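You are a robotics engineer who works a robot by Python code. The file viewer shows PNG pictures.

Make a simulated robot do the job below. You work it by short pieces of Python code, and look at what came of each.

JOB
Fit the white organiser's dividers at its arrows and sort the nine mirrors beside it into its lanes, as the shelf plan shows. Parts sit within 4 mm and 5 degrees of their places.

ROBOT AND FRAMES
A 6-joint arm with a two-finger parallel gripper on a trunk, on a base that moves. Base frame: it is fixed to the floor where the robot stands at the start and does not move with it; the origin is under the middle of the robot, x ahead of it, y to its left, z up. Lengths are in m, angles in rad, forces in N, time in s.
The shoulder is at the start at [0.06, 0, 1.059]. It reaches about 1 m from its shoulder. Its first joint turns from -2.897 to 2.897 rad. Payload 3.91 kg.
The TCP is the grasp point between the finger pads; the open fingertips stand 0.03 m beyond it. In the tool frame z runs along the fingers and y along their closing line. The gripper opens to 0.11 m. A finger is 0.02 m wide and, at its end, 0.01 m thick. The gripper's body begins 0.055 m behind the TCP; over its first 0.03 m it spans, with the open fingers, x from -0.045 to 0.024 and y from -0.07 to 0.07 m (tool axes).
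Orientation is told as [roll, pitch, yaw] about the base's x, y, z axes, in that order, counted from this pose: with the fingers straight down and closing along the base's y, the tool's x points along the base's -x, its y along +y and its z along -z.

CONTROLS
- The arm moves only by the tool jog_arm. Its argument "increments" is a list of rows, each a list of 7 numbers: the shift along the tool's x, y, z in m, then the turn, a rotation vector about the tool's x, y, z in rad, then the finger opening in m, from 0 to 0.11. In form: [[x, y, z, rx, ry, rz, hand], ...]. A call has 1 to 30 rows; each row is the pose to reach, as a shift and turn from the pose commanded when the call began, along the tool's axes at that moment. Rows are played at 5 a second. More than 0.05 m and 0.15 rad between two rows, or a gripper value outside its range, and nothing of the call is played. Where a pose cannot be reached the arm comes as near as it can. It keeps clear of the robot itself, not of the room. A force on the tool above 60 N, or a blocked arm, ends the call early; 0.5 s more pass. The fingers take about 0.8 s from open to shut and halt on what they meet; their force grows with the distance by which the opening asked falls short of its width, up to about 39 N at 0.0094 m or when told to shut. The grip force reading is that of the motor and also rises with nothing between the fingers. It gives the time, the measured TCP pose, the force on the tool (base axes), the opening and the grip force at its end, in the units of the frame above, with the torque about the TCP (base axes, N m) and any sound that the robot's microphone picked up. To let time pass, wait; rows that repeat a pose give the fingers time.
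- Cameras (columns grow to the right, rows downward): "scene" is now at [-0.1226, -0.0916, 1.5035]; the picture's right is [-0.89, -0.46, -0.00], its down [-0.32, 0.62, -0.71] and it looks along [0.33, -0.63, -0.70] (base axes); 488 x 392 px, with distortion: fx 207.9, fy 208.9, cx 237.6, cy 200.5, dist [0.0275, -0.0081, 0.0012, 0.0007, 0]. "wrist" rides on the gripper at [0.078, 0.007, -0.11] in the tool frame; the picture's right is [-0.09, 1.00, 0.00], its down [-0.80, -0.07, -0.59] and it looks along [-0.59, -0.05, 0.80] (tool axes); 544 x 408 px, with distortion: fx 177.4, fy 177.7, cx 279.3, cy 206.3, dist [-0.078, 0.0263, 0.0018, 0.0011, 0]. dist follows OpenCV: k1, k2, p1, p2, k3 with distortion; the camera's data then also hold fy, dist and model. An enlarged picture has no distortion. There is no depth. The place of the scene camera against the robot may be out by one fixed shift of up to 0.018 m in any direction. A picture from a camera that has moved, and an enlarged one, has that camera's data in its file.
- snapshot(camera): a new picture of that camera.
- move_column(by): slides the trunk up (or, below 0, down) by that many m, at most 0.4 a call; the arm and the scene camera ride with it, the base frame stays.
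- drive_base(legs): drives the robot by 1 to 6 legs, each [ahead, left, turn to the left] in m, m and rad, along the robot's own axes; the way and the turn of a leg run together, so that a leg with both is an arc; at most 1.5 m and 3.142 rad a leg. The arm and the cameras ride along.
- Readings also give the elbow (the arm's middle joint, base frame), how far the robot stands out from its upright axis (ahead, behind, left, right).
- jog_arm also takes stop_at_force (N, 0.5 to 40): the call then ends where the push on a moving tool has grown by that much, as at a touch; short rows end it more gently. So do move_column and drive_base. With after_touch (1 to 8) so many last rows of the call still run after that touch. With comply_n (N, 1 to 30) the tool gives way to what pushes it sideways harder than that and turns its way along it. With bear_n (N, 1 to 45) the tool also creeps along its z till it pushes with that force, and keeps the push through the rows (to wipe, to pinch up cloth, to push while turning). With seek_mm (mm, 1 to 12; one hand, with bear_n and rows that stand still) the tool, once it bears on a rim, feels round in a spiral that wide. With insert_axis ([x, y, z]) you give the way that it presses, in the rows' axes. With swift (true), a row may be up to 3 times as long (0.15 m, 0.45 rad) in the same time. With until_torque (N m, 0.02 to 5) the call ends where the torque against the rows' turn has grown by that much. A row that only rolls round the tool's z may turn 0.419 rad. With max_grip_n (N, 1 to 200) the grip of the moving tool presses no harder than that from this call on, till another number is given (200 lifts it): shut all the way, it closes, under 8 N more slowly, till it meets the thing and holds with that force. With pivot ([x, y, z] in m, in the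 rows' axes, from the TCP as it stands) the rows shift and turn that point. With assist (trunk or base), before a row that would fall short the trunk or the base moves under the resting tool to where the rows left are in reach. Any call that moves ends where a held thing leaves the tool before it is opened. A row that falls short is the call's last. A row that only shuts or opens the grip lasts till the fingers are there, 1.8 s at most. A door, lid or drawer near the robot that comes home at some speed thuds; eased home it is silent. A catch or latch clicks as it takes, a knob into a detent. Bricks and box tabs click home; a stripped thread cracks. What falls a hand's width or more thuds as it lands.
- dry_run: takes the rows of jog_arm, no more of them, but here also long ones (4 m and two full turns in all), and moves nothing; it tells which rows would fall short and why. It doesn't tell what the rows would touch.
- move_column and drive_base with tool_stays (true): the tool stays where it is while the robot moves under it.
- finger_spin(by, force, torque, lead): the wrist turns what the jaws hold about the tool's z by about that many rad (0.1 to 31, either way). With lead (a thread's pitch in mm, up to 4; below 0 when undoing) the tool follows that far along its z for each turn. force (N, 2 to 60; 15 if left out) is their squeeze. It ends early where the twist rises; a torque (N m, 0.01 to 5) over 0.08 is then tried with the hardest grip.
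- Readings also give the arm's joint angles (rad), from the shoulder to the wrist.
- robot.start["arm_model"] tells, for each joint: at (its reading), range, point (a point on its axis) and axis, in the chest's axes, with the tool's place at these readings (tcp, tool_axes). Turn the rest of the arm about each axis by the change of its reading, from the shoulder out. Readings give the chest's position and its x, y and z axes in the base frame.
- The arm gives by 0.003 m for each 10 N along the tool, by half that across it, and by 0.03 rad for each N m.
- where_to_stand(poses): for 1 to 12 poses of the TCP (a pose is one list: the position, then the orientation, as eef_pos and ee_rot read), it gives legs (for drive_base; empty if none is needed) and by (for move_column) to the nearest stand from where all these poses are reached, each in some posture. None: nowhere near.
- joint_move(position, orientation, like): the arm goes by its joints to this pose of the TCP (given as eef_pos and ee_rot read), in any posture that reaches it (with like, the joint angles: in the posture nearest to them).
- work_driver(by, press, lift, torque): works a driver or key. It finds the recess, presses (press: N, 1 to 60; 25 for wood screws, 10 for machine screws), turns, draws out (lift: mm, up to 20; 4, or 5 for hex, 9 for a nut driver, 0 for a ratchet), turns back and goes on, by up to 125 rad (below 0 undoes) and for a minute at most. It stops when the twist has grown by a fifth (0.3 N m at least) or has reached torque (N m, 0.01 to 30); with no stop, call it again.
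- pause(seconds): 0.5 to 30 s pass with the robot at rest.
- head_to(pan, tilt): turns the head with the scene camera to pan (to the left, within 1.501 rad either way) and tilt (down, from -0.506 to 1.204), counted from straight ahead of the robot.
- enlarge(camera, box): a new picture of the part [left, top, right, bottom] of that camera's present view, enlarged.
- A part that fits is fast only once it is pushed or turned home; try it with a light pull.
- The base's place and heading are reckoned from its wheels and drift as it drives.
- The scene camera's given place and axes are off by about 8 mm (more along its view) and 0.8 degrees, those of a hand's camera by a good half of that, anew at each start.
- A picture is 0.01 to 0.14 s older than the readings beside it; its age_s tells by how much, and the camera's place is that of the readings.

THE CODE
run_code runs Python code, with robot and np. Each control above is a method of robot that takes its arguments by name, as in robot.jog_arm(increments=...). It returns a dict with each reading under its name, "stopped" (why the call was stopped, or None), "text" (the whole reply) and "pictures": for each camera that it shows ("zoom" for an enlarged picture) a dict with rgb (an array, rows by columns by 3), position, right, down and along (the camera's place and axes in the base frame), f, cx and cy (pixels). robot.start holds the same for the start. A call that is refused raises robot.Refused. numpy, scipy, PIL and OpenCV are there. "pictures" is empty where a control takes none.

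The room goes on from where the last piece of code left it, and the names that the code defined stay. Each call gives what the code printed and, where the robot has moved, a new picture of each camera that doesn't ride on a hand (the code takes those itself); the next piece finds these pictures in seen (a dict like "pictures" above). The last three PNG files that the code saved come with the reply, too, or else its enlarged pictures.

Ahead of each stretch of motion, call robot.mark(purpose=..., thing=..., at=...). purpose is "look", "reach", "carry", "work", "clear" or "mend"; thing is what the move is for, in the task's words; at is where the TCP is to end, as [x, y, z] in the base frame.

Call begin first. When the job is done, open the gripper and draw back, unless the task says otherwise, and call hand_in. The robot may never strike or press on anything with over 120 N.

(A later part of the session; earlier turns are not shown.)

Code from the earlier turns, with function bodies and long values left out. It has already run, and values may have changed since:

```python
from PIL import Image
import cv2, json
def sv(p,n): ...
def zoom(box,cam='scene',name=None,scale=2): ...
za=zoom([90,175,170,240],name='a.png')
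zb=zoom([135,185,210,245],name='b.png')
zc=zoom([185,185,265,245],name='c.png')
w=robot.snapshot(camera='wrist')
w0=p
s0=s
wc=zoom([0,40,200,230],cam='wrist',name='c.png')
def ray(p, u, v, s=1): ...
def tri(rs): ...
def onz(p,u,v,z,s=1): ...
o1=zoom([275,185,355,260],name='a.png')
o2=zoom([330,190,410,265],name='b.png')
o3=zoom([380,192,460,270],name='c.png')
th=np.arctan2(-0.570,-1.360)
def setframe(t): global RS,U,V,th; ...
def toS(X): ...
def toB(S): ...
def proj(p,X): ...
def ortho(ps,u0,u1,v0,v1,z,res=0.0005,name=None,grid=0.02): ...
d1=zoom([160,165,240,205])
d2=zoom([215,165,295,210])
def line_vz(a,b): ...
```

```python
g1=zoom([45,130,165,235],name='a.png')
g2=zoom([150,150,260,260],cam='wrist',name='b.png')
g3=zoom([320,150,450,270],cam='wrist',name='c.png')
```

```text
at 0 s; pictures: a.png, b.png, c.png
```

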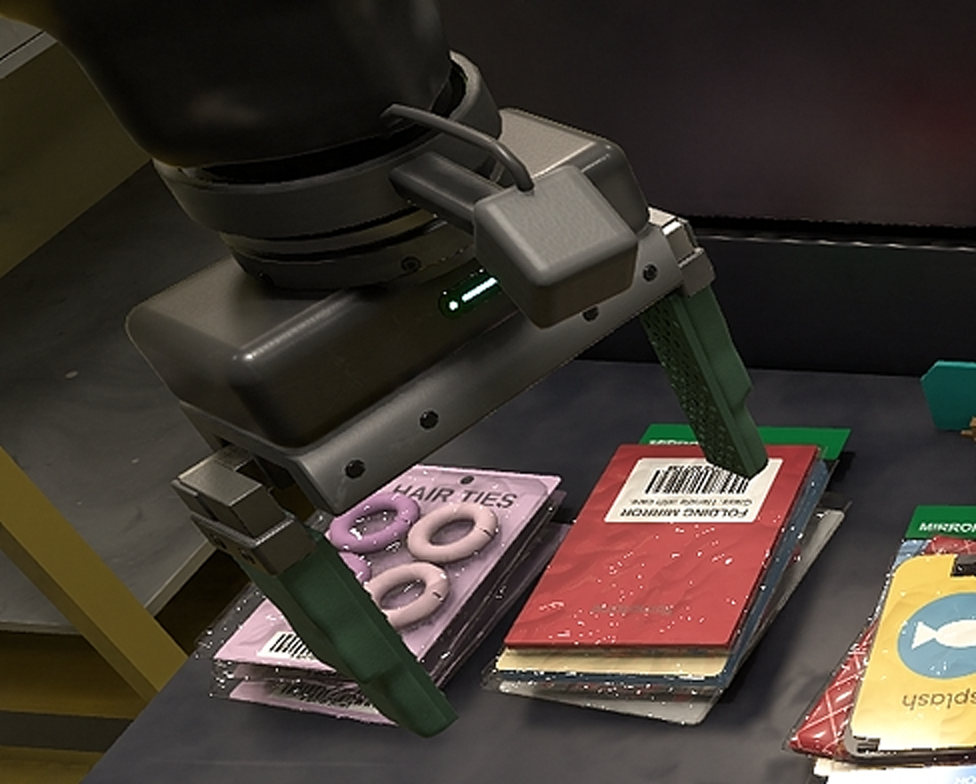

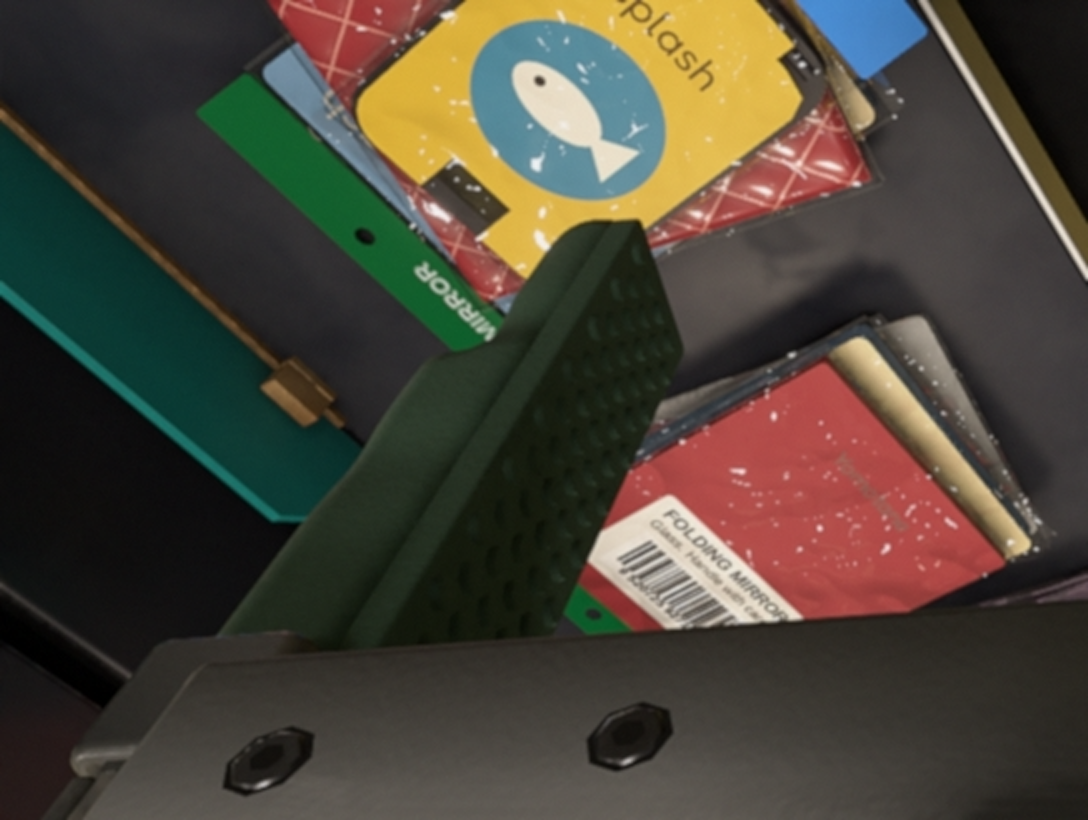

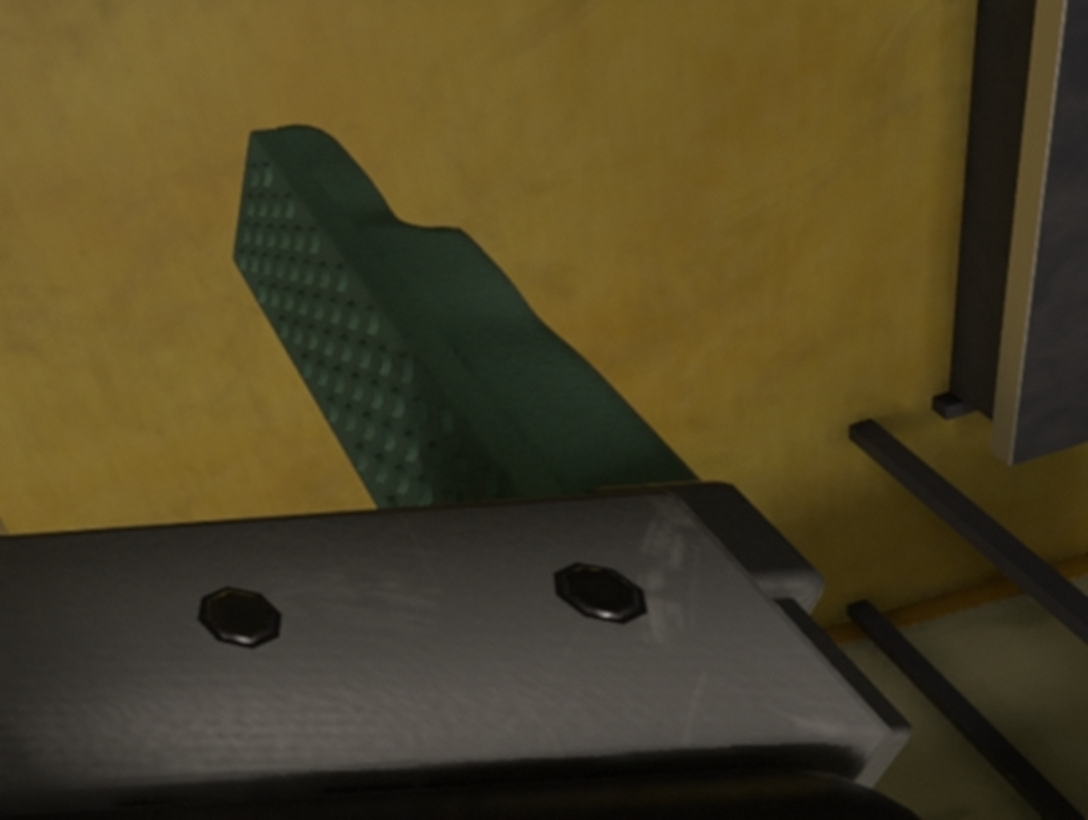

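```python
from scipy.spatial.transform import Rotation as Rot, Slerp
R0=np.diag([-1.,1,-1])
def Rtool(rpy): return Rot.from_euler('xyz',rpy).as_matrix()@R0
def rpy_of(R): return Rot.from_matrix(R@R0.T).as_euler('xyz')
st=robot.start
P_=np.array(st['eef_pos']);R_=Rtool(st['ee_rot'])
print(w['eef_pos'],w['ee_rot'],w.keys())
def tray(p,u,v,s=2):
    o,d=ray(p,u,v,s);return R_.T@(o-P_),R_.T@d
def onax(r,ax,val):
    o,d=r;return o+d*(val-o[ax])/d[ax]
print('cam in tool',R_.T@(w0['position']-P_),R_.T@w0['right'],R_.T@w0['down'],R_.T@w0['along'])
for nm,(p,u,v) in {'R tip near':(g3,251,131),'R tip far':(g3,234,258),'L tip near':(g2,638,220),'L tip far':(g2,683,352)}.items():
    print(nm,onax(tray(p,u,v),2,0.03))
for (u,v) in [(251,131),(300,125),(330,135),(365,175),(397,219),(460,230),(500,270),(535,315),(590,360),(700,481)]:
    print('R',onax(tray(g3,u,v),0,0.01))
for (u,v) in [(638,220),(590,221),(560,237),(490,340),(432,358),(335,485),(218,635)]:
    print('L',onax(tray(g2,u,v),0,0.01))
for (u,v) in [(265,545),(872,512),(148,750),(1028,725),(280,565),(865,535),(305,480),(820,447)]:
    print('body',onax(tray(w0,u,v),0,0.024))
for nm,(u,v) in {'+y tip +x':(458,717),'-y tip +x':(752,478),'-y tip -x':(703,459)}.items():
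    print(nm,onax(tray(g1,u,v),2,0.03))
```

```text
Traceback (most recent call last):
  File "code10", line 8, in <module>
    print(w['eef_pos'],w['ee_rot'],w.keys())
          ~^^^^^^^^^^^
KeyError: 'eef_pos'
at 0 s; pictures: none, as the robot has not moved
```

```python
print(w.keys(),w['text'])
def tray(p,u,v,s=2):
    o,d=ray(p,u,v,s);return R_.T@(o-P_),R_.T@d
def onax(r,ax,val):
    o,d=r;return o+d*(val-o[ax])/d[ax]
print('cam in tool',R_.T@(w0['position']-P_),R_.T@w0['right'],R_.T@w0['down'],R_.T@w0['along'])
for nm,(p,u,v) in {'R tip near':(g3,251,131),'R tip far':(g3,234,258),'L tip near':(g2,638,220),'L tip far':(g2,683,352)}.items():
    print(nm,onax(tray(p,u,v),2,0.03))
for (u,v) in [(251,131),(300,125),(330,135),(365,175),(397,219),(460,230),(500,270),(535,315),(590,360),(700,481)]:
    print('R',onax(tray(g3,u,v),0,0.01))
for (u,v) in [(638,220),(590,221),(560,237),(490,340),(432,358),(335,485),(218,635)]:
    print('L',onax(tray(g2,u,v),0,0.01))
for (u,v) in [(265,545),(872,512),(148,750),(1028,725),(280,565),(865,535),(305,480),(820,447)]:
    print('body',onax(tray(w0,u,v),0,0.024))
for nm,(u,v) in {'+y tip +x':(458,717),'-y tip +x':(752,478),'-y tip -x':(703,459)}.items():
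    print(nm,onax(tray(g1,u,v),2,0.03))
```

```text
dict_keys(['stopped', 'text', 'taken', 'pictures']) taken
cam in tool [ 0.0776  0.0076 -0.1098] [-0.0884  0.9961 -0.0028] [-0.8011 -0.0727 -0.5941] [-0.5921 -0.0503  0.8044]
R tip near [0.0111 0.0572 0.03  ]
R tip far [-0.008   0.0573  0.03  ]
L tip near [ 0.0104 -0.0544  0.03  ]
L tip far [-0.009  -0.0544  0.03  ]
R [0.01   0.058  0.0322]
R [0.01   0.0645 0.0328]
R [0.01   0.0672 0.0291]
R [0.01   0.0673 0.0175]
R [0.01   0.0667 0.0063]
R [0.01   0.0722 0.0029]
R [ 0.01    0.0725 -0.0059]
R [ 0.01    0.0719 -0.0144]
R [ 0.01    0.0731 -0.0223]
R [ 0.01    0.0729 -0.0394]
L [ 0.01   -0.0549  0.0309]
L [ 0.01   -0.0612  0.0317]
L [ 0.01   -0.0637  0.028 ]
L [ 0.01   -0.0634  0.0048]
L [ 0.01   -0.0686  0.002 ]
L [ 0.01   -0.0687 -0.0191]
L [ 0.01   -0.069  -0.0381]
body [ 0.024  -0.0539 -0.0725]
body [ 0.024   0.0578 -0.0726]
body [ 0.024  -0.0482 -0.1002]
body [ 0.024   0.0537 -0.0996]
body [ 0.024  -0.0479 -0.0768]
body [ 0.024   0.0536 -0.0769]
body [ 0.024  -0.0558 -0.0555]
body [ 0.024   0.0585 -0.0557]
+y tip +x [0.0135 0.0714 0.03  ]
-y tip +x [ 0.0119 -0.0435  0.03  ]
-y tip -x [-0.0103 -0.0428  0.03  ]
at 0 s; pictures: none, as the robot has not moved
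```

```python
import time
AM=robot.start['arm_model']
q_at=np.array(AM['at']);q_rng=np.array(AM['range']);PT=np.array(AM['point']);AX=np.array(AM['axis']);TCP0=np.array(AM['tcp']);TA0=np.array(AM['tool_axes']).T
JI=[0,1,3,4,5,6]
def fk(q,full=False):
    R=np.eye(3);t=np.zeros(3);pts=[];axs=[]
    for i in JI:
        a=AX[i]/np.linalg.norm(AX[i])
        pts.append(R@PT[i]+t);axs.append(R@a)
        Ri=Rot.from_rotvec(a*(q[i]-q_at[i])).as_matrix()
        t=R@(PT[i]-Ri@PT[i])+t;R=R@Ri
    p=R@TCP0+t
    return (p,R@TA0,pts,axs) if full else (p,R@TA0)
def ik(p,R,q0,it=40):
    q=np.array(q0,float)
    for k in range(it):
        pp,RR,pts,axs=fk(q,True)
        e=np.r_[p-pp,0.3*Rot.from_matrix(R@RR.T).as_rotvec()]
        if np.linalg.norm(e)<1e-4:break
        J=np.array([np.r_[np.cross(a,pp-o),0.3*a] for a,o in zip(axs,pts)]).T
        dq=J.T@np.linalg.solve(J@J.T+1e-5*np.eye(6),e)
        m=np.abs(dq).max()
        if m>0.4:dq*=0.4/m
        q[JI]+=dq;q=np.clip(q,q_rng[:,0],q_rng[:,1])
    return q,np.linalg.norm(e)
def Rdown(a):
    # fingers down, tool x at angle a (deg) from +u, counter-clockwise
    a=np.radians(a);x=np.array([np.cos(a),np.sin(a),0]);z=np.array([0,0,-1.])
    return RS@np.array([x,np.cross(z,x),z]).T
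def Rside(pitch=0,yaw=0,cam=1):
    # fingers toward the back (+v), pitched down, yawed ccw; cam=+1: camera on +u side (tool y down)
    R=np.array([[cam,0,0],[0,0,-cam],[0,1,0]],float).T
    return RS@Rot.from_euler('xz',[-pitch,yaw],degrees=True).as_matrix()@R
def pose6(s,R): return list(map(float,np.r_[toB(s),rpy_of(R)]))
ps=[pose6([-0.13,0.73,0.95],Rdown(0)),pose6([0.35,0.73,0.95],Rdown(0)),pose6([0.65,0.57,0.95],Rdown(-90)),pose6([-0.13,0.73,1.03],Rdown(0))]
print(robot.where_to_stand(poses=ps)['text'])
ps2=[pose6([u,0.40,0.90],Rside(0,0,1)) for u in (-0.33,0.02,0.17,0.335,0.715)]
print(robot.where_to_stand(poses=ps2)['text'])
print(robot.where_to_stand(poses=ps+ps2)['text'])
for nm,(u,v) in {'top':(124,590),'2nd':(238,694),'3rd':(326,775)}.items():
    o,d=ray(s0,u,v,2.5);print(nm,onax((toS(o),toS(d)),0,-0.569))
```

```text
legs: [[-0.075, -0.15, 0.0], [0.0, 0.0, -0.524]]
by: 0.0
legs: [[-0.225, 0.0, 0.0]]
by: 0.0
legs: None
by: None
top [-0.569   0.4359  0.8798]
2nd [-0.569   0.4416  0.5419]
3rd [-0.569   0.4496  0.0834]
at 0 s; pictures: scene
```

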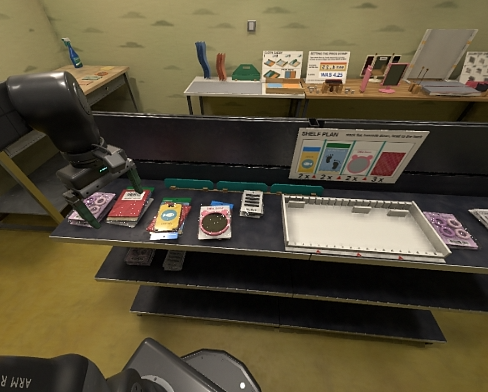

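```python
def mosaic(cam,box,tw=80,th_=64,F=None):
    l,t,r,b=box
    nx=max(1,int(np.ceil((r-l-8)/(tw-8))));ny=max(1,int(np.ceil((b-t-8)/(th_-8))))
    tiles=[]
    for y in np.linspace(t,max(t,b-th_),ny):
        for x in np.linspace(l,max(l,r-tw),nx):
            tiles.append(robot.enlarge(camera=cam,box=[int(x),int(y),int(x+tw),int(y+th_)])['pictures']['zoom'])
    F=F or float(np.median([z['f'] for z in tiles]))
    ex=np.array([[-z['cx']/z['f'],-z['cy']/z['f'],(z['rgb'].shape[1]-1-z['cx'])/z['f'],(z['rgb'].shape[0]-1-z['cy'])/z['f']] for z in tiles])
    x0,y0=ex[:,:2].min(0);x1,y1=ex[:,2:].max(0)
    W=int((x1-x0)*F);H=int((y1-y0)*F);cx=-x0*F;cy=-y0*F
    acc=np.zeros((H,W,3),np.float32);ws=np.zeros((H,W),np.float32)
    for z in tiles:
        k=F/z['f'];M=np.array([[k,0,cx-k*z['cx']],[0,k,cy-k*z['cy']]])
        h,w_=z['rgb'].shape[:2]
        wt=np.minimum.outer(np.minimum(np.arange(h),np.arange(h)[::-1]),np.minimum(np.arange(w_),np.arange(w_)[::-1])).astype(np.float32)**2
        im=cv2.warpAffine(z['rgb'].astype(np.float32),M,(W,H),flags=cv2.INTER_CUBIC,borderMode=cv2.BORDER_REPLICATE);wt=cv2.warpAffine(wt,M,(W,H))
        acc+=im*wt[...,None];ws+=wt
    rgb=np.clip(acc/np.maximum(ws,1e-6)[...,None],0,255).astype(np.uint8)
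    out={k:np.mean([z[k] for z in tiles],0) for k in ('position','right','down','along')}
    out.update(rgb=rgb,f=F,cx=cx,cy=cy,cam=cam)
    return out
t0=time.time()
S0=mosaic('scene',[45,112,488,285]);print(time.time()-t0,S0['rgb'].shape,S0['f'])
W0=mosaic('wrist',[0,0,330,260],tw=120,th_=90);print(time.time()-t0,W0['rgb'].shape,W0['f'])
sv(S0,'S0.png');sv(W0,'W0.png')
```

```text
17.297160387039185 (1062, 2687, 3) 1284.1
28.79283118247986 (1158, 1453, 3) 739.85
at 0 s; pictures: W0.png
```

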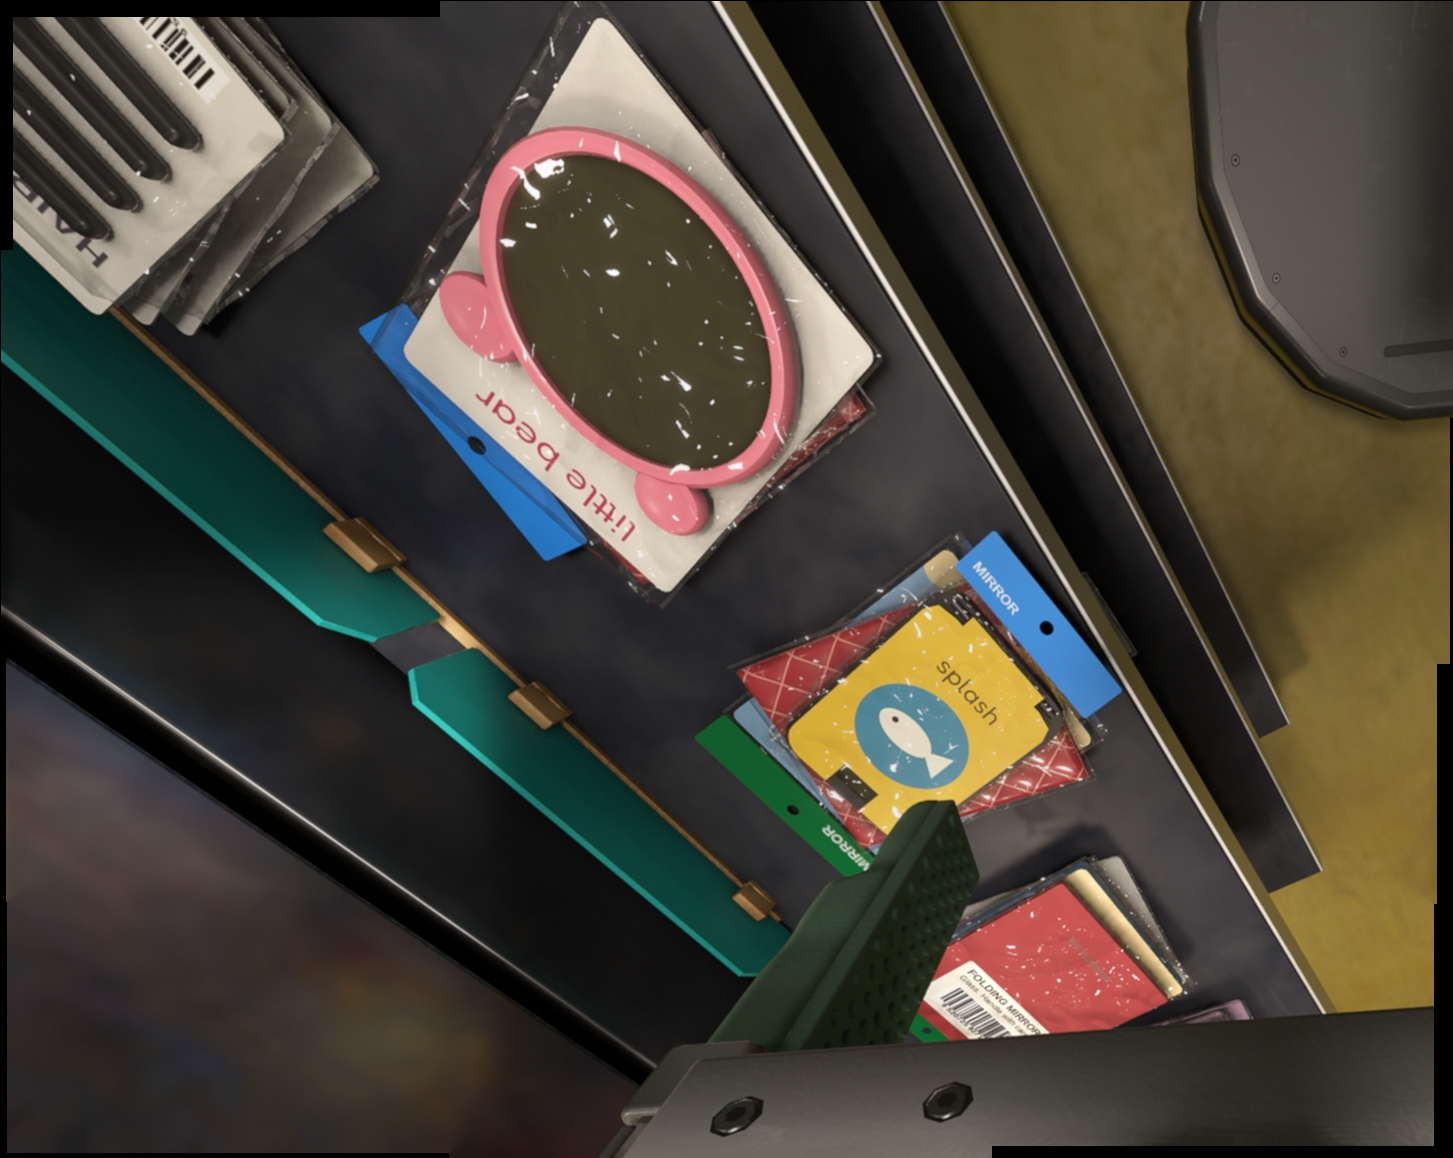

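```python
d=toB([0.215,0.047,0])
robot.mark(purpose='reach',thing='dividers',at=[float(x) for x in np.array(robot.start['eef_pos'])+d])
r=robot.drive_base(legs=[[float(d[0]),float(d[1]),0.0]])
print(r['text']);last=r
S1=mosaic('scene',[20,112,440,300])
W1=mosaic('wrist',[0,0,330,260],tw=120,th_=90)
W1['P']=np.array(r['eef_pos']);W1['R']=Rtool(r['ee_rot'])
sv(W1,'W1.png')
```

```text
clock: 2.0
eef_pos: [0.1102, -0.406, 1.1752]
ee_rot: [0.002, 0.0, 0.008]
contact_force: [0.7, 0.3, -0.1]
ft_torque: [-0.02, -0.02, 0.02]
width: 0.1097
grasp_force: 0.1
joint angles: [0.71, 0.134, 0.0, 1.607, 0.0, 1.4, -0.71]
elbow: [-0.1105, -0.1338, 1.491]
trunk travel left (down, up): [-0.474, 0.066]
robot x, y, heading: [-0.1752, -0.1299, 0.011]
stands out: [0.379, 0.28, 0.28, 0.351]
chest position: [-0.1763, -0.1288, 1.0593]
chest axes: [[1.0, 0.0089, 0.0], [-0.0089, 1.0, 0.0007], [0.0, -0.0007, 1.0]]
head pan, tilt: [-1.089, 0.773]
at 2 s; pictures: scene, W1.png
```

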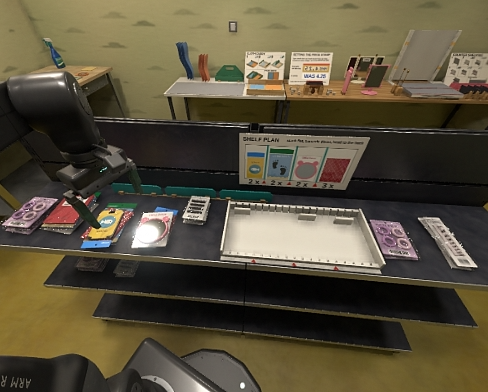

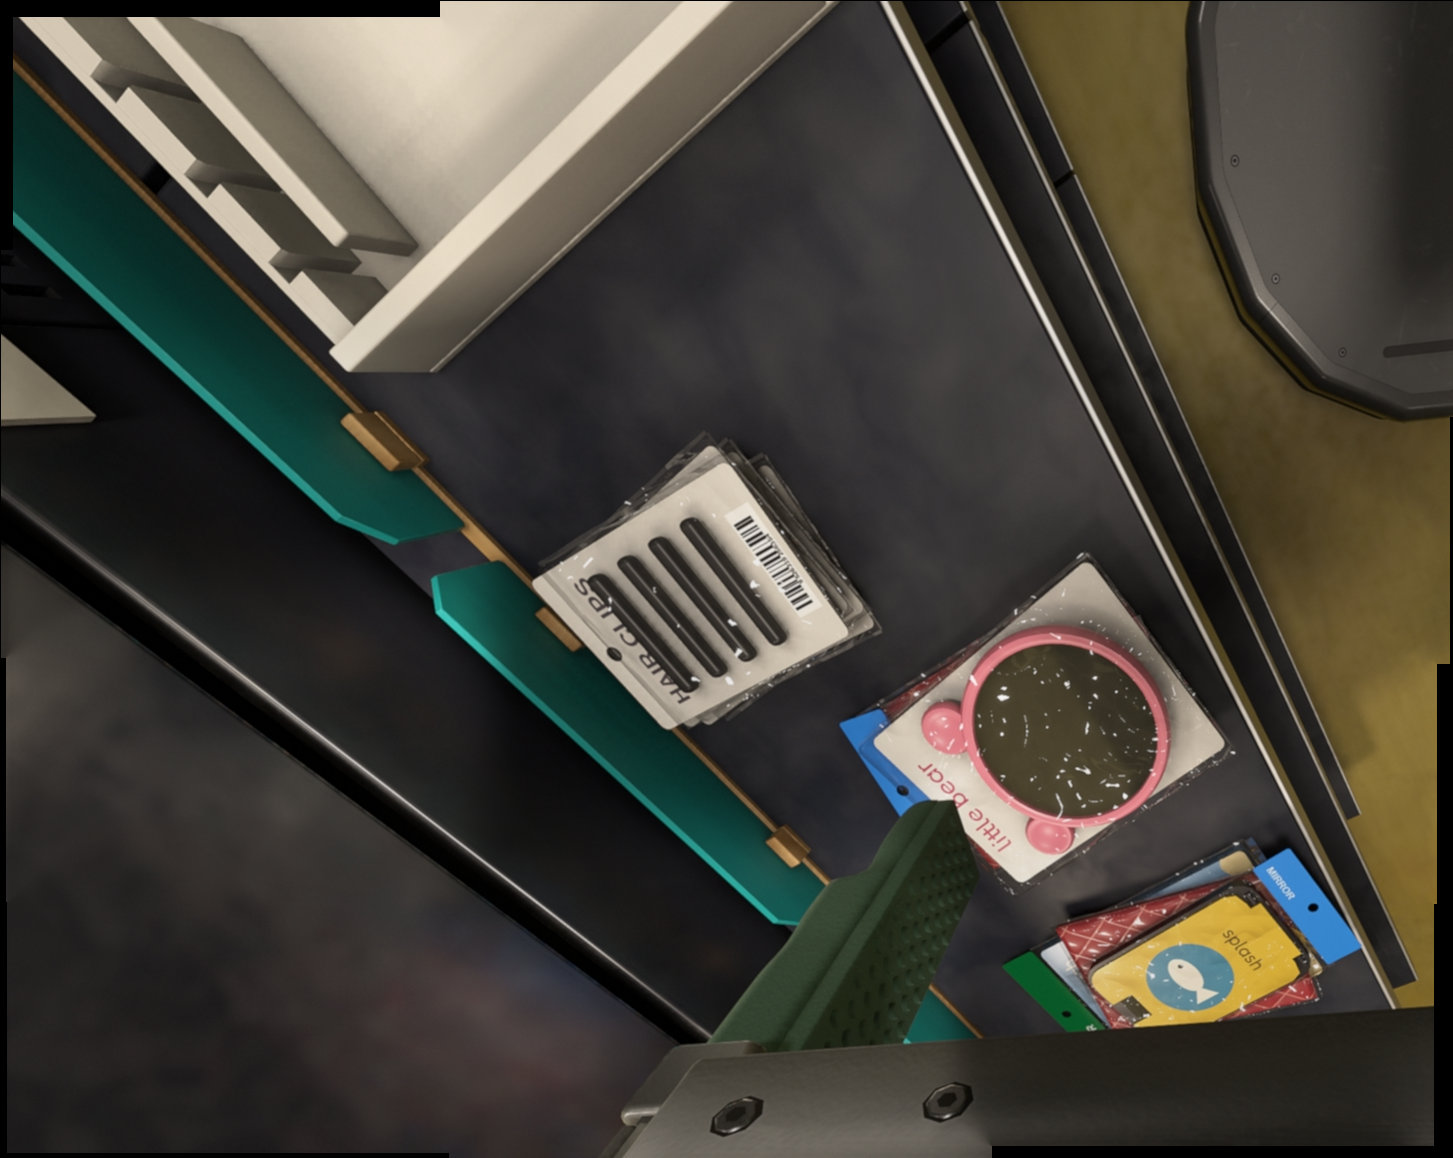

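```python
pairs={'div2 top L':((W0,317,623),(W1,777,922)),'blue hole':((W0,477,445),(W1,902,790)),'splash hole':((W0,1046,628),(W1,1313,907)),'bear fl':((W0,877,356),(W1,1228,746)),'bear fr':((W0,600,15),(W1,1087,558)),'beach hole':((W0,793,810),(W1,1066,1014)),'eye':((W0,895,719),(W1,1180,966))}
for k,(a,b) in pairs.items():
    X,e=tri([ray(*a),ray(*b)]);print(k,toS(X),round(e,4))
def crop(p,box,name,s=2):
    l,t,r_,b=[int(x) for x in box];l=max(l,0);t=max(t,0)
    im=cv2.resize(p['rgb'][t:b,l:r_],None,fx=s,fy=s,interpolation=cv2.INTER_CUBIC)
    q=dict(p);q.update(rgb=im,f=p['f']*s,cx=(p['cx']-l+0.5)*s-0.5,cy=(p['cy']-t+0.5)*s-0.5)
    if name:sv(q,name)
    return q
print(S1['rgb'].shape)
c1=crop(S1,[350,300,1450,950],'a.png',1);c2=crop(S1,[1200,100,2400,1100],'b.png',1)
```

```text
div2 top L [0.0168 0.7155 0.954 ] 0.0005
blue hole [0.0381 0.6242 0.9118] 0.001
splash hole [-0.1355  0.4508  0.9204] 0.0005
bear fl [-0.0198  0.4498  0.9182] 0.0008
bear fr [0.0902 0.467  0.9152] 0.0001
beach hole [-0.1527  0.6464  0.9035] 0.0011
eye [-0.1357  0.5431  0.9251] 0.0008
(1153, 2552, 3)
at 2 s; pictures: a.png, b.png
```

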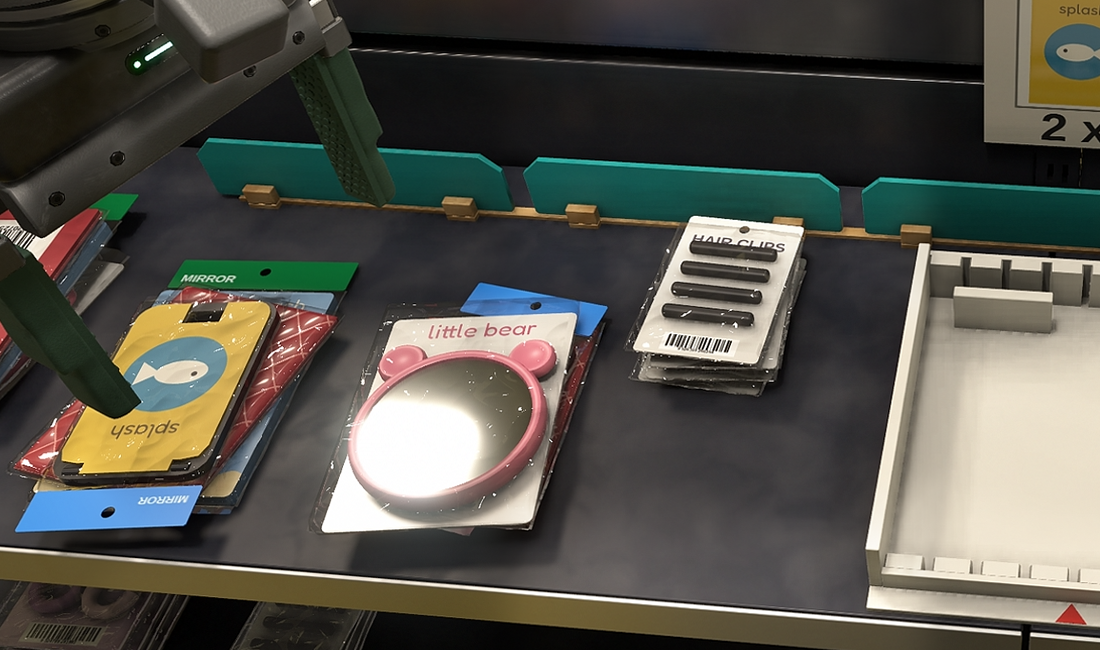

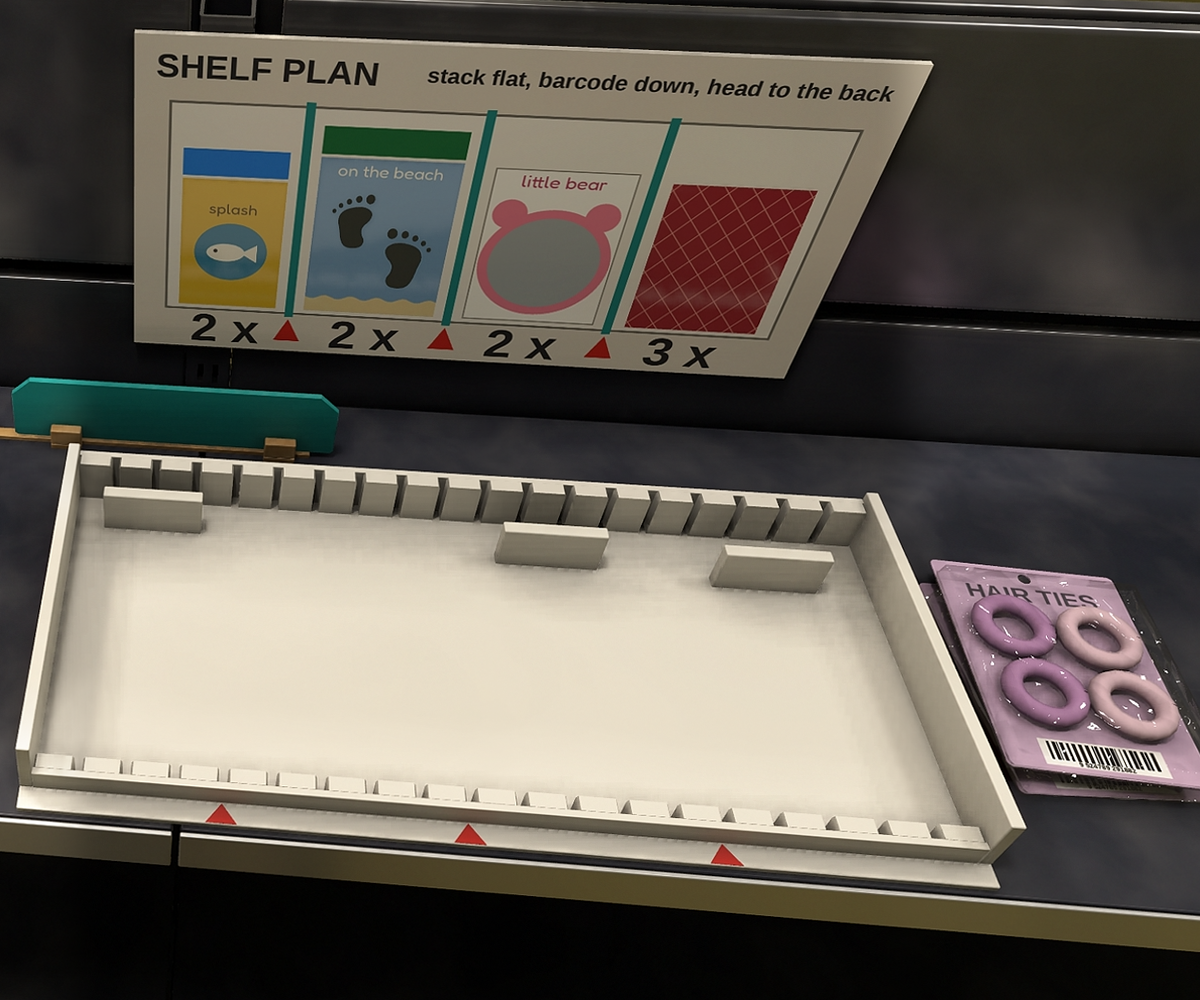

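```python
pairs={'plan LL':((c2,135,342),(W1,93,414)),'div3 top L':((c2,27,378),(W1,335,518)),'div2 top R':((c1,822,175),(W1,437,611)),'div2 top L':((c1,538,158),(W1,777,922)),'org BL top':((c2,69,444),(W1,330,352)),'stop1 TL':((c2,105,496),(W1,350,236))}
for k,(a,b) in pairs.items():
    X,e=tri([ray(*a),ray(*b)]);print(k,toS(X),round(e,4))

ST=dict(p=np.array(last['eef_pos']),R=Rtool(last['ee_rot']),w=0.11)
def meas(r=None):
    r=r or last;return np.array(r['eef_pos']),Rtool(r['ee_rot'])
def sync():
    ST['p'],ST['R']=meas()
def chest():
    return np.array(last['chest position']),np.array(last['chest axes']).T
def make_path(wps,v=0.2,om=0.7,blend=3,start=None):
    """wps: (S position, R, opening[, speed]); gives poses at 5 Hz along a corner-rounded path"""
    p,R,w_=start or (ST['p'],ST['R'],ST['w'])
    Ps=[p];Rs=[R];Ws=[w_];T=[0]
    for wp in wps:
        p2=Ps[-1] if wp[0] is None else toB(wp[0]);R2=Rs[-1] if wp[1] is None else wp[1];w2=Ws[-1] if wp[2] is None else wp[2]
        vv=wp[3] if len(wp)>3 else v
        dt=max(np.linalg.norm(p2-Ps[-1])/vv,Rot.from_matrix(R2@Rs[-1].T).magnitude()/om,abs(w2-Ws[-1])/0.12,1e-3)
        Ps.append(p2);Rs.append(R2);Ws.append(w2);T.append(T[-1]+dt)
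    T=np.array(T);Ps=np.array(Ps);sl=Slerp(T,Rot.from_matrix(np.array(Rs)))
    tb=blend*0.1;n=max(1,int(np.ceil((T[-1]+tb)/0.2-1e-6)));out=[]
    for k in range(1,n+1):
        tt=np.clip((T[-1]+tb)*k/n-np.linspace(0,tb,9),0,T[-1])
        out.append((np.array([np.interp(tt,T,Ps[:,i]).mean() for i in range(3)]),sl(tt).mean().as_matrix(),float(np.interp(tt,T,Ws).mean())))
    return out
def rows_of(path):
    return [[float(x) for x in np.r_[ST['R'].T@(p-ST['p']),Rot.from_matrix(ST['R'].T@R).as_rotvec(),np.clip(w_,0,0.11)]] for p,R,w_ in path]
def check(path,q=None,verbose=True):
    c,C=chest();q=np.array(last['joint angles']) if q is None else q;Q=[q];E=0
    for p,R,w_ in path:
        q,e=ik(C.T@(p-c),C.T@R,q);Q.append(q);E=max(E,e)
    Q=np.array(Q)
    if verbose:print('rows',len(path),'ik err %.4f'%E,'max dq',np.abs(np.diff(Q,axis=0)).max(0).round(2),'\n qmin',Q.min(0).round(2),'qmax',Q.max(0).round(2),'qend',Q[-1].round(2))
    return E,Q
def show(r=None):
    r=r or last;p,R=meas(r)
    print('t',r['clock'],'S',toS(p),'err mm',(toS(p-ST['p'])*1000).round(1),'rot err',toS(Rot.from_matrix(R@ST['R'].T).as_rotvec()).round(3),'F',toS(r['contact_force']).round(1),'T',toS(r['ft_torque']).round(2),'w',r['width'],'g',r['grasp_force'],'stop',r['stopped'],'chz',r['chest position'][2])
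def play(path,quiet=False,**kw):
    global last
    n=int(np.ceil(len(path)/30));m=int(np.ceil(len(path)/n))
    for i in range(0,len(path),m):
        ch=path[i:i+m]
        last=robot.jog_arm(increments=rows_of(ch),**kw)
        if last['stopped']:
            sync();ST['w']=ch[-1][2];show();return last
        ST['p'],ST['R'],ST['w']=ch[-1]
    if not quiet:show()
    return last
def go(wps,v=0.2,om=0.7,blend=3,hold=0,**kw):
    path=make_path(wps,v,om,blend);path+=[path[-1]]*hold
    E,Q=check(path,verbose=False)
    assert E<0.003,('ik',E)
    return play(path,**kw)
def wmos(box,tw=120,th_=90,name=None):
    m=mosaic('wrist',box,tw=tw,th_=th_);m['P'],m['R']=meas()
    if name:sv(m,name)
    return m
path=make_path([([-0.09,0.68,1.03],Rdown(0),0.035)])
check(path);print(robot.dry_run(increments=rows_of(path))['text'])
```

```text
plan LL [0.306  0.7609 0.9467] 0.0043
div3 top L [0.2408 0.7076 0.9563] 0.0049
div2 top R [0.2032 0.7139 0.9501] 0.0047
div2 top L [0.0178 0.7044 0.9585] 0.0053
org BL top [0.2744 0.66   0.9468] 0.0056
stop1 TL [0.2994 0.6363 0.9257] 0.0048
rows 10 ik err 0.0000 max dq [0.   0.09 0.   0.11 0.   0.04 0.04] 
 qmin [ 0.7   0.13  0.    0.87 -0.    1.29 -1.09] qmax [ 0.71  0.92  0.    1.61  0.    1.4  -0.71] qend [ 0.7   0.92  0.    0.87 -0.    1.36 -1.09]
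every row is in reach
at 2 s; pictures: scene
```

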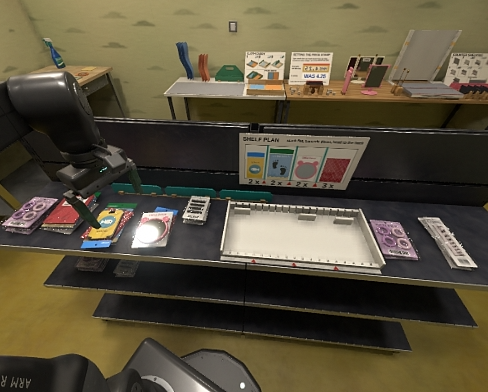

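```python
def mark(purpose,thing,s): robot.mark(purpose=purpose,thing=thing,at=[float(x) for x in toB(s)])
mark('reach','left divider',[-0.12,0.715,0.96])
play(path)
W2=wmos([150,10,480,250],name='W2.png')
S2=mosaic('scene',[60,100,220,230]);S2['P'],S2['R']=meas();S2['w']=last['width'];sv(S2,'a.png')
```

```text
t 5.0 S [-0.0905  0.6808  1.0303] err mm [-0.5  0.8  0.3] rot err [ 0.001 -0.003  0.   ] F [ 0.6 -0.3  0.5] T [0.03 0.01 0.02] w 0.0349 g 0.0 stop None chz 1.0573
at 5 s; pictures: scene, W2.png, a.png
```

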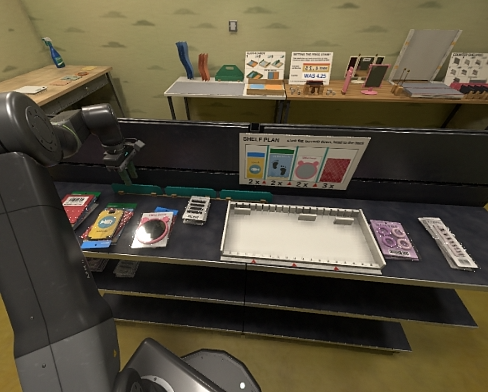

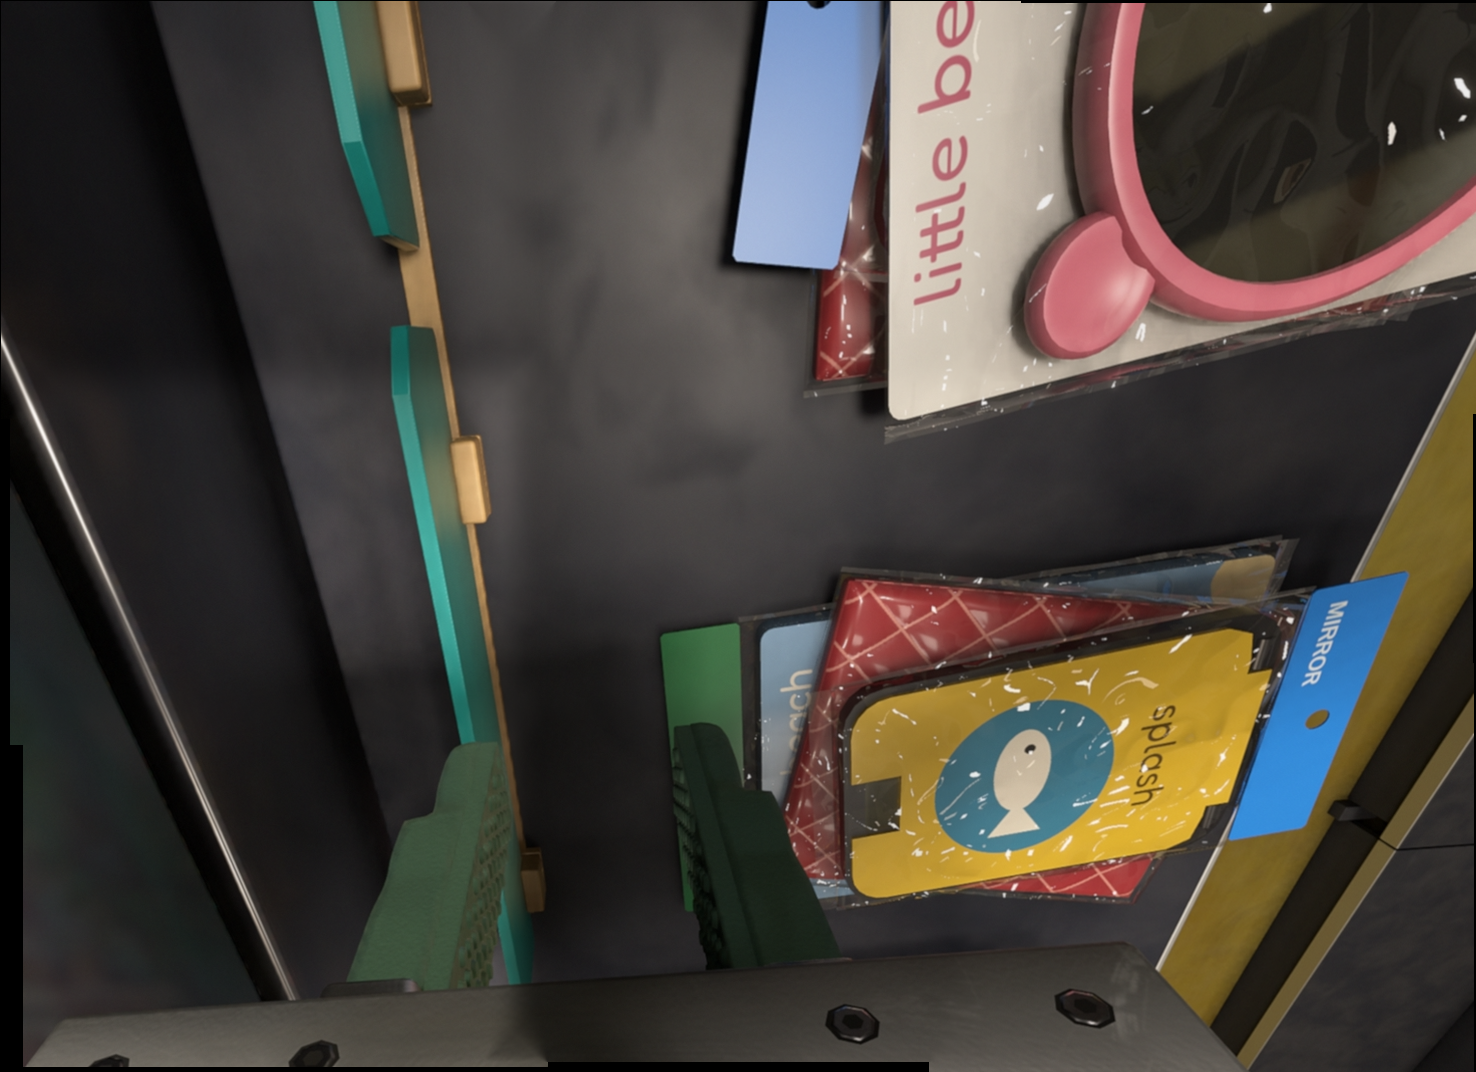

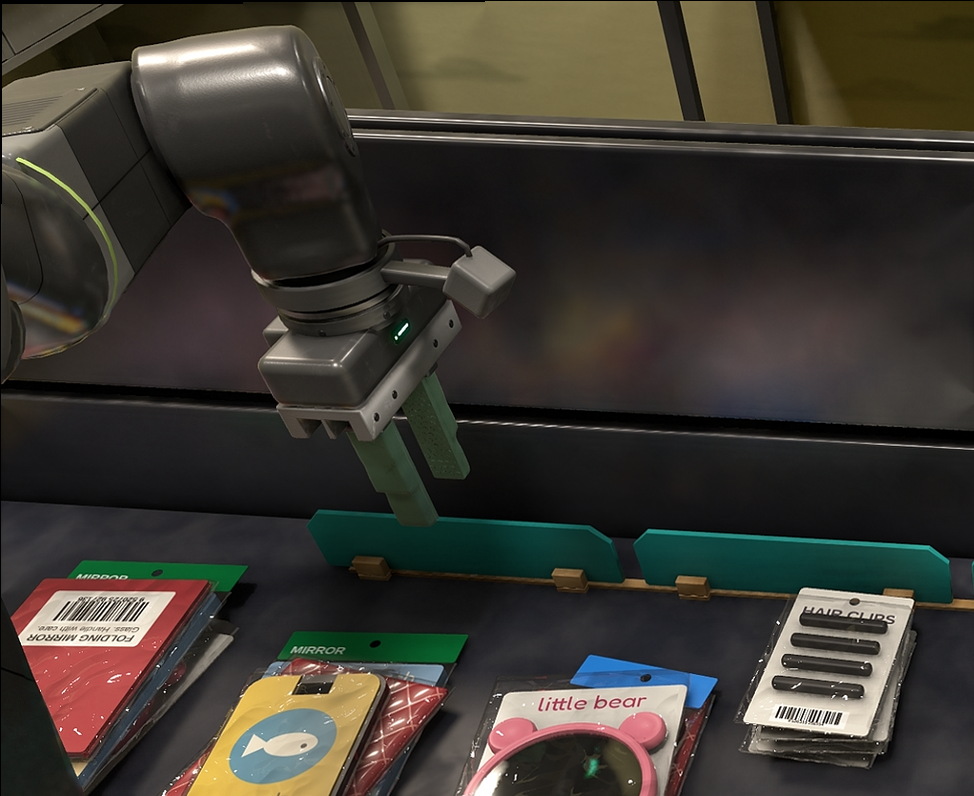

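```python
from scipy.optimize import least_squares
def up(p,s=2):
    q=dict(p);q.update(f=p['f']*s,cx=(p['cx']+.5)*s-.5,cy=(p['cy']+.5)*s-.5,rgb=cv2.resize(p['rgb'],None,fx=s,fy=s,interpolation=cv2.INTER_CUBIC));return q
VW={}
def addv(n,p,cam,stand,grp,PR=None):
    q=dict(p);q.update(cam=cam,stand=stand,grp=grp)
    if PR:q['P'],q['R']=PR
    VW[n]=q
PR0=(P_,R_)
for n,p in dict(za=za,zb=zb,zc=zc,g1=g1,o1=o1,o2=o2,o3=o3).items():addv(n,up(p),'scene',0,'s0',PR0)
for n,p in dict(g2=g2,g3=g3).items():addv(n,up(p),'wrist',0,'w0',PR0)
addv('W0',W0,'wrist',0,'w0',PR0);addv('W1',W1,'wrist',1,'w1');addv('W2',W2,'wrist',1,'w2')
addv('c1',c1,'scene',1,'s1');addv('c2',c2,'scene',1,'s1');addv('S2',S2,'scene',1,'s2')
for n in ('W0','W1','W2'):
    p=VW[n];print(p['R'].T@(p['position']-p['P']),p['R'].T@p['right'],p['R'].T@p['along'])
OB={
'splash hole':dict(zb=(376,670),W0=(1046,628),W1=(1313,907),W2=(1317,719),c1=(108,512)),
'eye':dict(zb=(479,392),W0=(895,719),W1=(1180,966),W2=(1030,748),c1=(194,373),S2=(326,741)),
'beach hole':dict(zb=(541,190),W0=(793,810),W1=(1066,1014),c1=(265,272),S2=(375,644)),
'blue hole':dict(zc=(450,263),W0=(477,445),W1=(902,790),c1=(536,306),S2=(644,677)),
'blue cl':dict(zc=(331,220),W0=(547,561),W2=(732,261),c1=(480,283),S2=(588,656)),
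'bear bl':dict(zc=(192,290),W0=(667,596),W2=(889,421),c1=(394,319),S2=(504,692)),
'bear fl':dict(zc=(160,686),W0=(877,356),W1=(1228,746),c1=(321,533)),
'bear fr':dict(zc=(560,665),W0=(600,15),W1=(1087,558),c1=(530,524)),
'spl hdr l':dict(zb=(194,712),W0=(1123,692),W1=(1362,948),W2=(1305,828),c1=(15,532)),
'spl hdr r':dict(zb=(545,695),W0=(994,530),W1=(1291,847),W2=(1409,571),c1=(185,526)),
'green r':dict(zb=(730,170),W0=(694,737),W1=(1002,967),W2=(660,633),c1=(359,262),S2=(468,634)),
'div2 TL':dict(W0=(319,621),W1=(778,920),W2=(360,142),c1=(538,159),S2=(648,532)),
'div1 TR':dict(W0=(417,702),W2=(408,394),c1=(478,156),S2=(587,528)),
'div1 TL':dict(W0=(742,973),c1=(209,140),S2=(319,512)),
'clip hole':dict(zc=(833,116),W1=(614,654),c1=(744,230),S2=(854,601)),
'plan LL':dict(c2=(135,342),W1=(93,414)),
'div3 TL':dict(c2=(27,380),W1=(337,517)),
'div2 TR':dict(c1=(821,177),W1=(441,609),S2=(931,549)),
'org BL top':dict(c2=(69,444),W1=(330,352),o1=(147,96)),
'stop1 TL':dict(c2=(105,496),W1=(350,236),o1=(220,179)),
'lip FL':dict(c2=(17,807),o1=(180,682)),
'arrow1':dict(c2=(221,804),o1=(519,674)),
'arrow2':dict(c2=(469,823),o2=(364,653)),
'arrow3':dict(c2=(723,843),o3=(285,640)),
'lip FR':dict(c2=(998,885),o3=(741,702)),
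}
# fingertip corners: view, pixel, sign x, sign y, opening
FO=[('g3',(251,131),1,1,.1097),('g3',(234,258),-1,1,.1097),('g2',(638,220),1,-1,.1097),('g2',(683,352),-1,-1,.1097),
('W2',(674,727),1,1,.0349),('W2',(499,742),1,-1,.0349),('S2',(463,479),1,-1,.0349),('S2',(437,477),-1,-1,.0349),
('g1',(458,717),1,1,.1097),('g1',(752,478),1,-1,.1097),('g1',(703,459),-1,-1,.1097)]
def camR(p):
    M=np.array([p['right'],p['down'],p['along']]).T;u_,_,vt=np.linalg.svd(M);return u_@vt
CAL={'wrist':np.zeros(6),'scene':np.zeros(6)};STAND={};GRP={};CUR=1
def corr(p,cal=None,stand=None,grp=None,cam=None):
    cal=CAL[cam or p['cam']] if cal is None else cal
    R=camR(p);o=np.array(p['position'])+R@cal[:3];R=R@Rot.from_rotvec(cal[3:]).as_matrix()
    if grp is not None:o=o+grp[:3];R=Rot.from_rotvec(grp[3:]).as_matrix()@R
    if stand is not None:
        Z=Rot.from_rotvec([0,0,stand[2]]).as_matrix();o=Z@o+[stand[0],stand[1],0];R=Z@R
    q=dict(p);q.update(position=o,right=R[:,0],down=R[:,1],along=R[:,2]);return q
def cv_(n): p=VW[n];return corr(p,None,STAND.get(p['stand']),GRP.get(p['grp']))
def bundle(verbose=True):
    global PTS,FING
    used=sorted({v for o in OB.values() for v in o}|{f[0] for f in FO})
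    stands=sorted({VW[v]['stand'] for v in used}-{CUR});grps=sorted({VW[v]['grp'] for v in used});names=list(OB)
    X0=np.array([tri([ray(cv_(v),*uv) for v,uv in OB[n].items()])[0] for n in names])
    i1=15+3*len(stands);i2=i1+6*len(grps)
    def unpack(x): return {'wrist':x[:6],'scene':x[6:12]},x[12:15],dict(zip(stands,x[15:i1].reshape(-1,3))),dict(zip(grps,x[i1:i2].reshape(-1,6))),x[i2:].reshape(-1,3)
    sig=np.r_[[.004]*3,[.007]*3,[.012]*3,[.012]*3,[.0004]*3,np.tile([.005,.005,.01],len(stands)),np.tile([.0004]*3+[.0012]*3,len(grps))]
    def res(x,lab=False):
        cal,fg,sd,gp,X=unpack(x)
        C={v:corr(VW[v],cal[VW[v]['cam']],sd.get(VW[v]['stand']),gp[VW[v]['grp']]) for v in used}
        out=[];L=[]
        for n,P in zip(names,X):
            for v,uv in OB[n].items():out.append((proj(C[v],P)-uv)/1.3);L.append((n,v))
        for v,uv,sx,sy,w_ in FO:
            p=VW[v];P=p['P']+p['R']@np.array([sx*(.01+fg[0]),sy*(w_/2+fg[1]),.03+fg[2]])
            c=corr(p,cal[p['cam']]);s_=0.0005*p['f']/np.linalg.norm(P-c['position'])+1
            out.append((proj(c,P)-uv)/s_);L.append(('fing',v))
        if lab:return out,L
        return np.r_[np.ravel(out),x[:i2]/sig]
    s=least_squares(res,np.r_[np.zeros(i2),X0.ravel()],loss='soft_l1',f_scale=2,x_scale=0.001)
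    cal,FING,sd,gp,X=unpack(s.x);CAL.update(cal);STAND.clear();STAND.update(sd);GRP.update(gp);PTS=dict(zip(names,X))
    sd_=np.sqrt(np.diag(np.linalg.inv(s.jac.T@s.jac)))
    o,L=res(s.x,True);print('rms',np.sqrt(np.mean(np.square(o))),[(l,x.round(1)) for l,x in zip(L,o) if np.abs(x).max()>2.2])
    print(CAL,'\nsd',sd_[:12],'\n',FING,STAND)
    if verbose:
        for i,n in enumerate(names):print(n,toS(X[i]),sd_[i2+3*i:i2+3*i+3])
bundle()
```

```text
[ 0.0776  0.0076 -0.1098] [-0.0884  0.9961 -0.0028] [-0.5921 -0.0503  0.8044]
[ 0.0766  0.0071 -0.1115] [-0.0875  0.9962  0.0008] [-0.5921 -0.0526  0.8041]
[ 0.0764  0.007  -0.1098] [-0.088   0.9961 -0.0003] [-0.5925 -0.0522  0.8039]
rms 1.427378130134232 [(('eye', 'S2'), array([-16.8,   3. ])), (('org BL top', 'W1'), array([ 2.5, -0.1])), (('org BL top', 'o1'), array([ 6.9, -1.5]))]
{'wrist': array([-0.0023,  0.0016,  0.0018,  0.007 ,  0.0053,  0.0023]), 'scene': array([-0.0008, -0.0126,  0.0148, -0.0075,  0.0037,  0.0026])} 
sd [0.0005 0.0007 0.0012 0.0033 0.0022 0.0027 0.0018 0.0018 0.0021 0.0028 0.0022 0.0034] 
 [-0.0004  0.0006 -0.    ] {0: array([-0.0001,  0.0001,  0.0001])}
splash hole [-0.1354  0.4503  0.9186] [0.001  0.0007 0.0013]
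eye [-0.1353  0.5425  0.923 ] [0.0009 0.0006 0.0013]
beach hole [-0.1524  0.6447  0.901 ] [0.0014 0.0011 0.0019]
blue hole [0.0379 0.6227 0.9107] [0.001  0.0009 0.0015]
blue cl [-0.0044  0.6395  0.9097] [0.0009 0.0007 0.0013]
bear bl [-0.0409  0.5989  0.9161] [0.0009 0.0006 0.0013]
bear fl [-0.019   0.4498  0.9159] [0.001  0.0007 0.0014]
bear fr [0.0901 0.4664 0.9151] [0.0011 0.0008 0.0014]
spl hdr l [-0.178   0.4343  0.9183] [0.001  0.0007 0.0014]
spl hdr r [-0.0901  0.4462  0.9184] [0.0009 0.0007 0.0013]
green r [-0.0953  0.6584  0.901 ] [0.0009 0.0007 0.0014]
div2 TL [0.0167 0.7149 0.9492] [0.0009 0.0008 0.0015]
div1 TR [-0.0228  0.715   0.9492] [0.0008 0.0007 0.0015]
div1 TL [-0.2092  0.7175  0.9466] [0.0021 0.0015 0.0022]
clip hole [0.1591 0.6833 0.9289] [0.0013 0.0018 0.0024]
plan LL [0.3071 0.7666 0.9433] [0.0013 0.0025 0.0026]
div3 TL [0.2422 0.7133 0.9523] [0.0012 0.0023 0.0026]
div2 TR [0.2041 0.719  0.9453] [0.0012 0.002  0.0024]
org BL top [0.2747 0.6629 0.9473] [0.0012 0.002  0.0024]
stop1 TL [0.2992 0.6382 0.9285] [0.0012 0.0019 0.0024]
lip FL [0.2732 0.441  0.9008] [0.0015 0.0017 0.003 ]
arrow1 [0.3782 0.4493 0.9057] [0.0016 0.002  0.0033]
arrow2 [0.5044 0.4504 0.9044] [0.0019 0.0025 0.0039]
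arrow3 [0.6308 0.4506 0.9041] [0.0024 0.003  0.0046]
lip FR [0.7567 0.4368 0.9088] [0.0031 0.0037 0.0055]
at 5 s; pictures: none, as the robot has not moved
```

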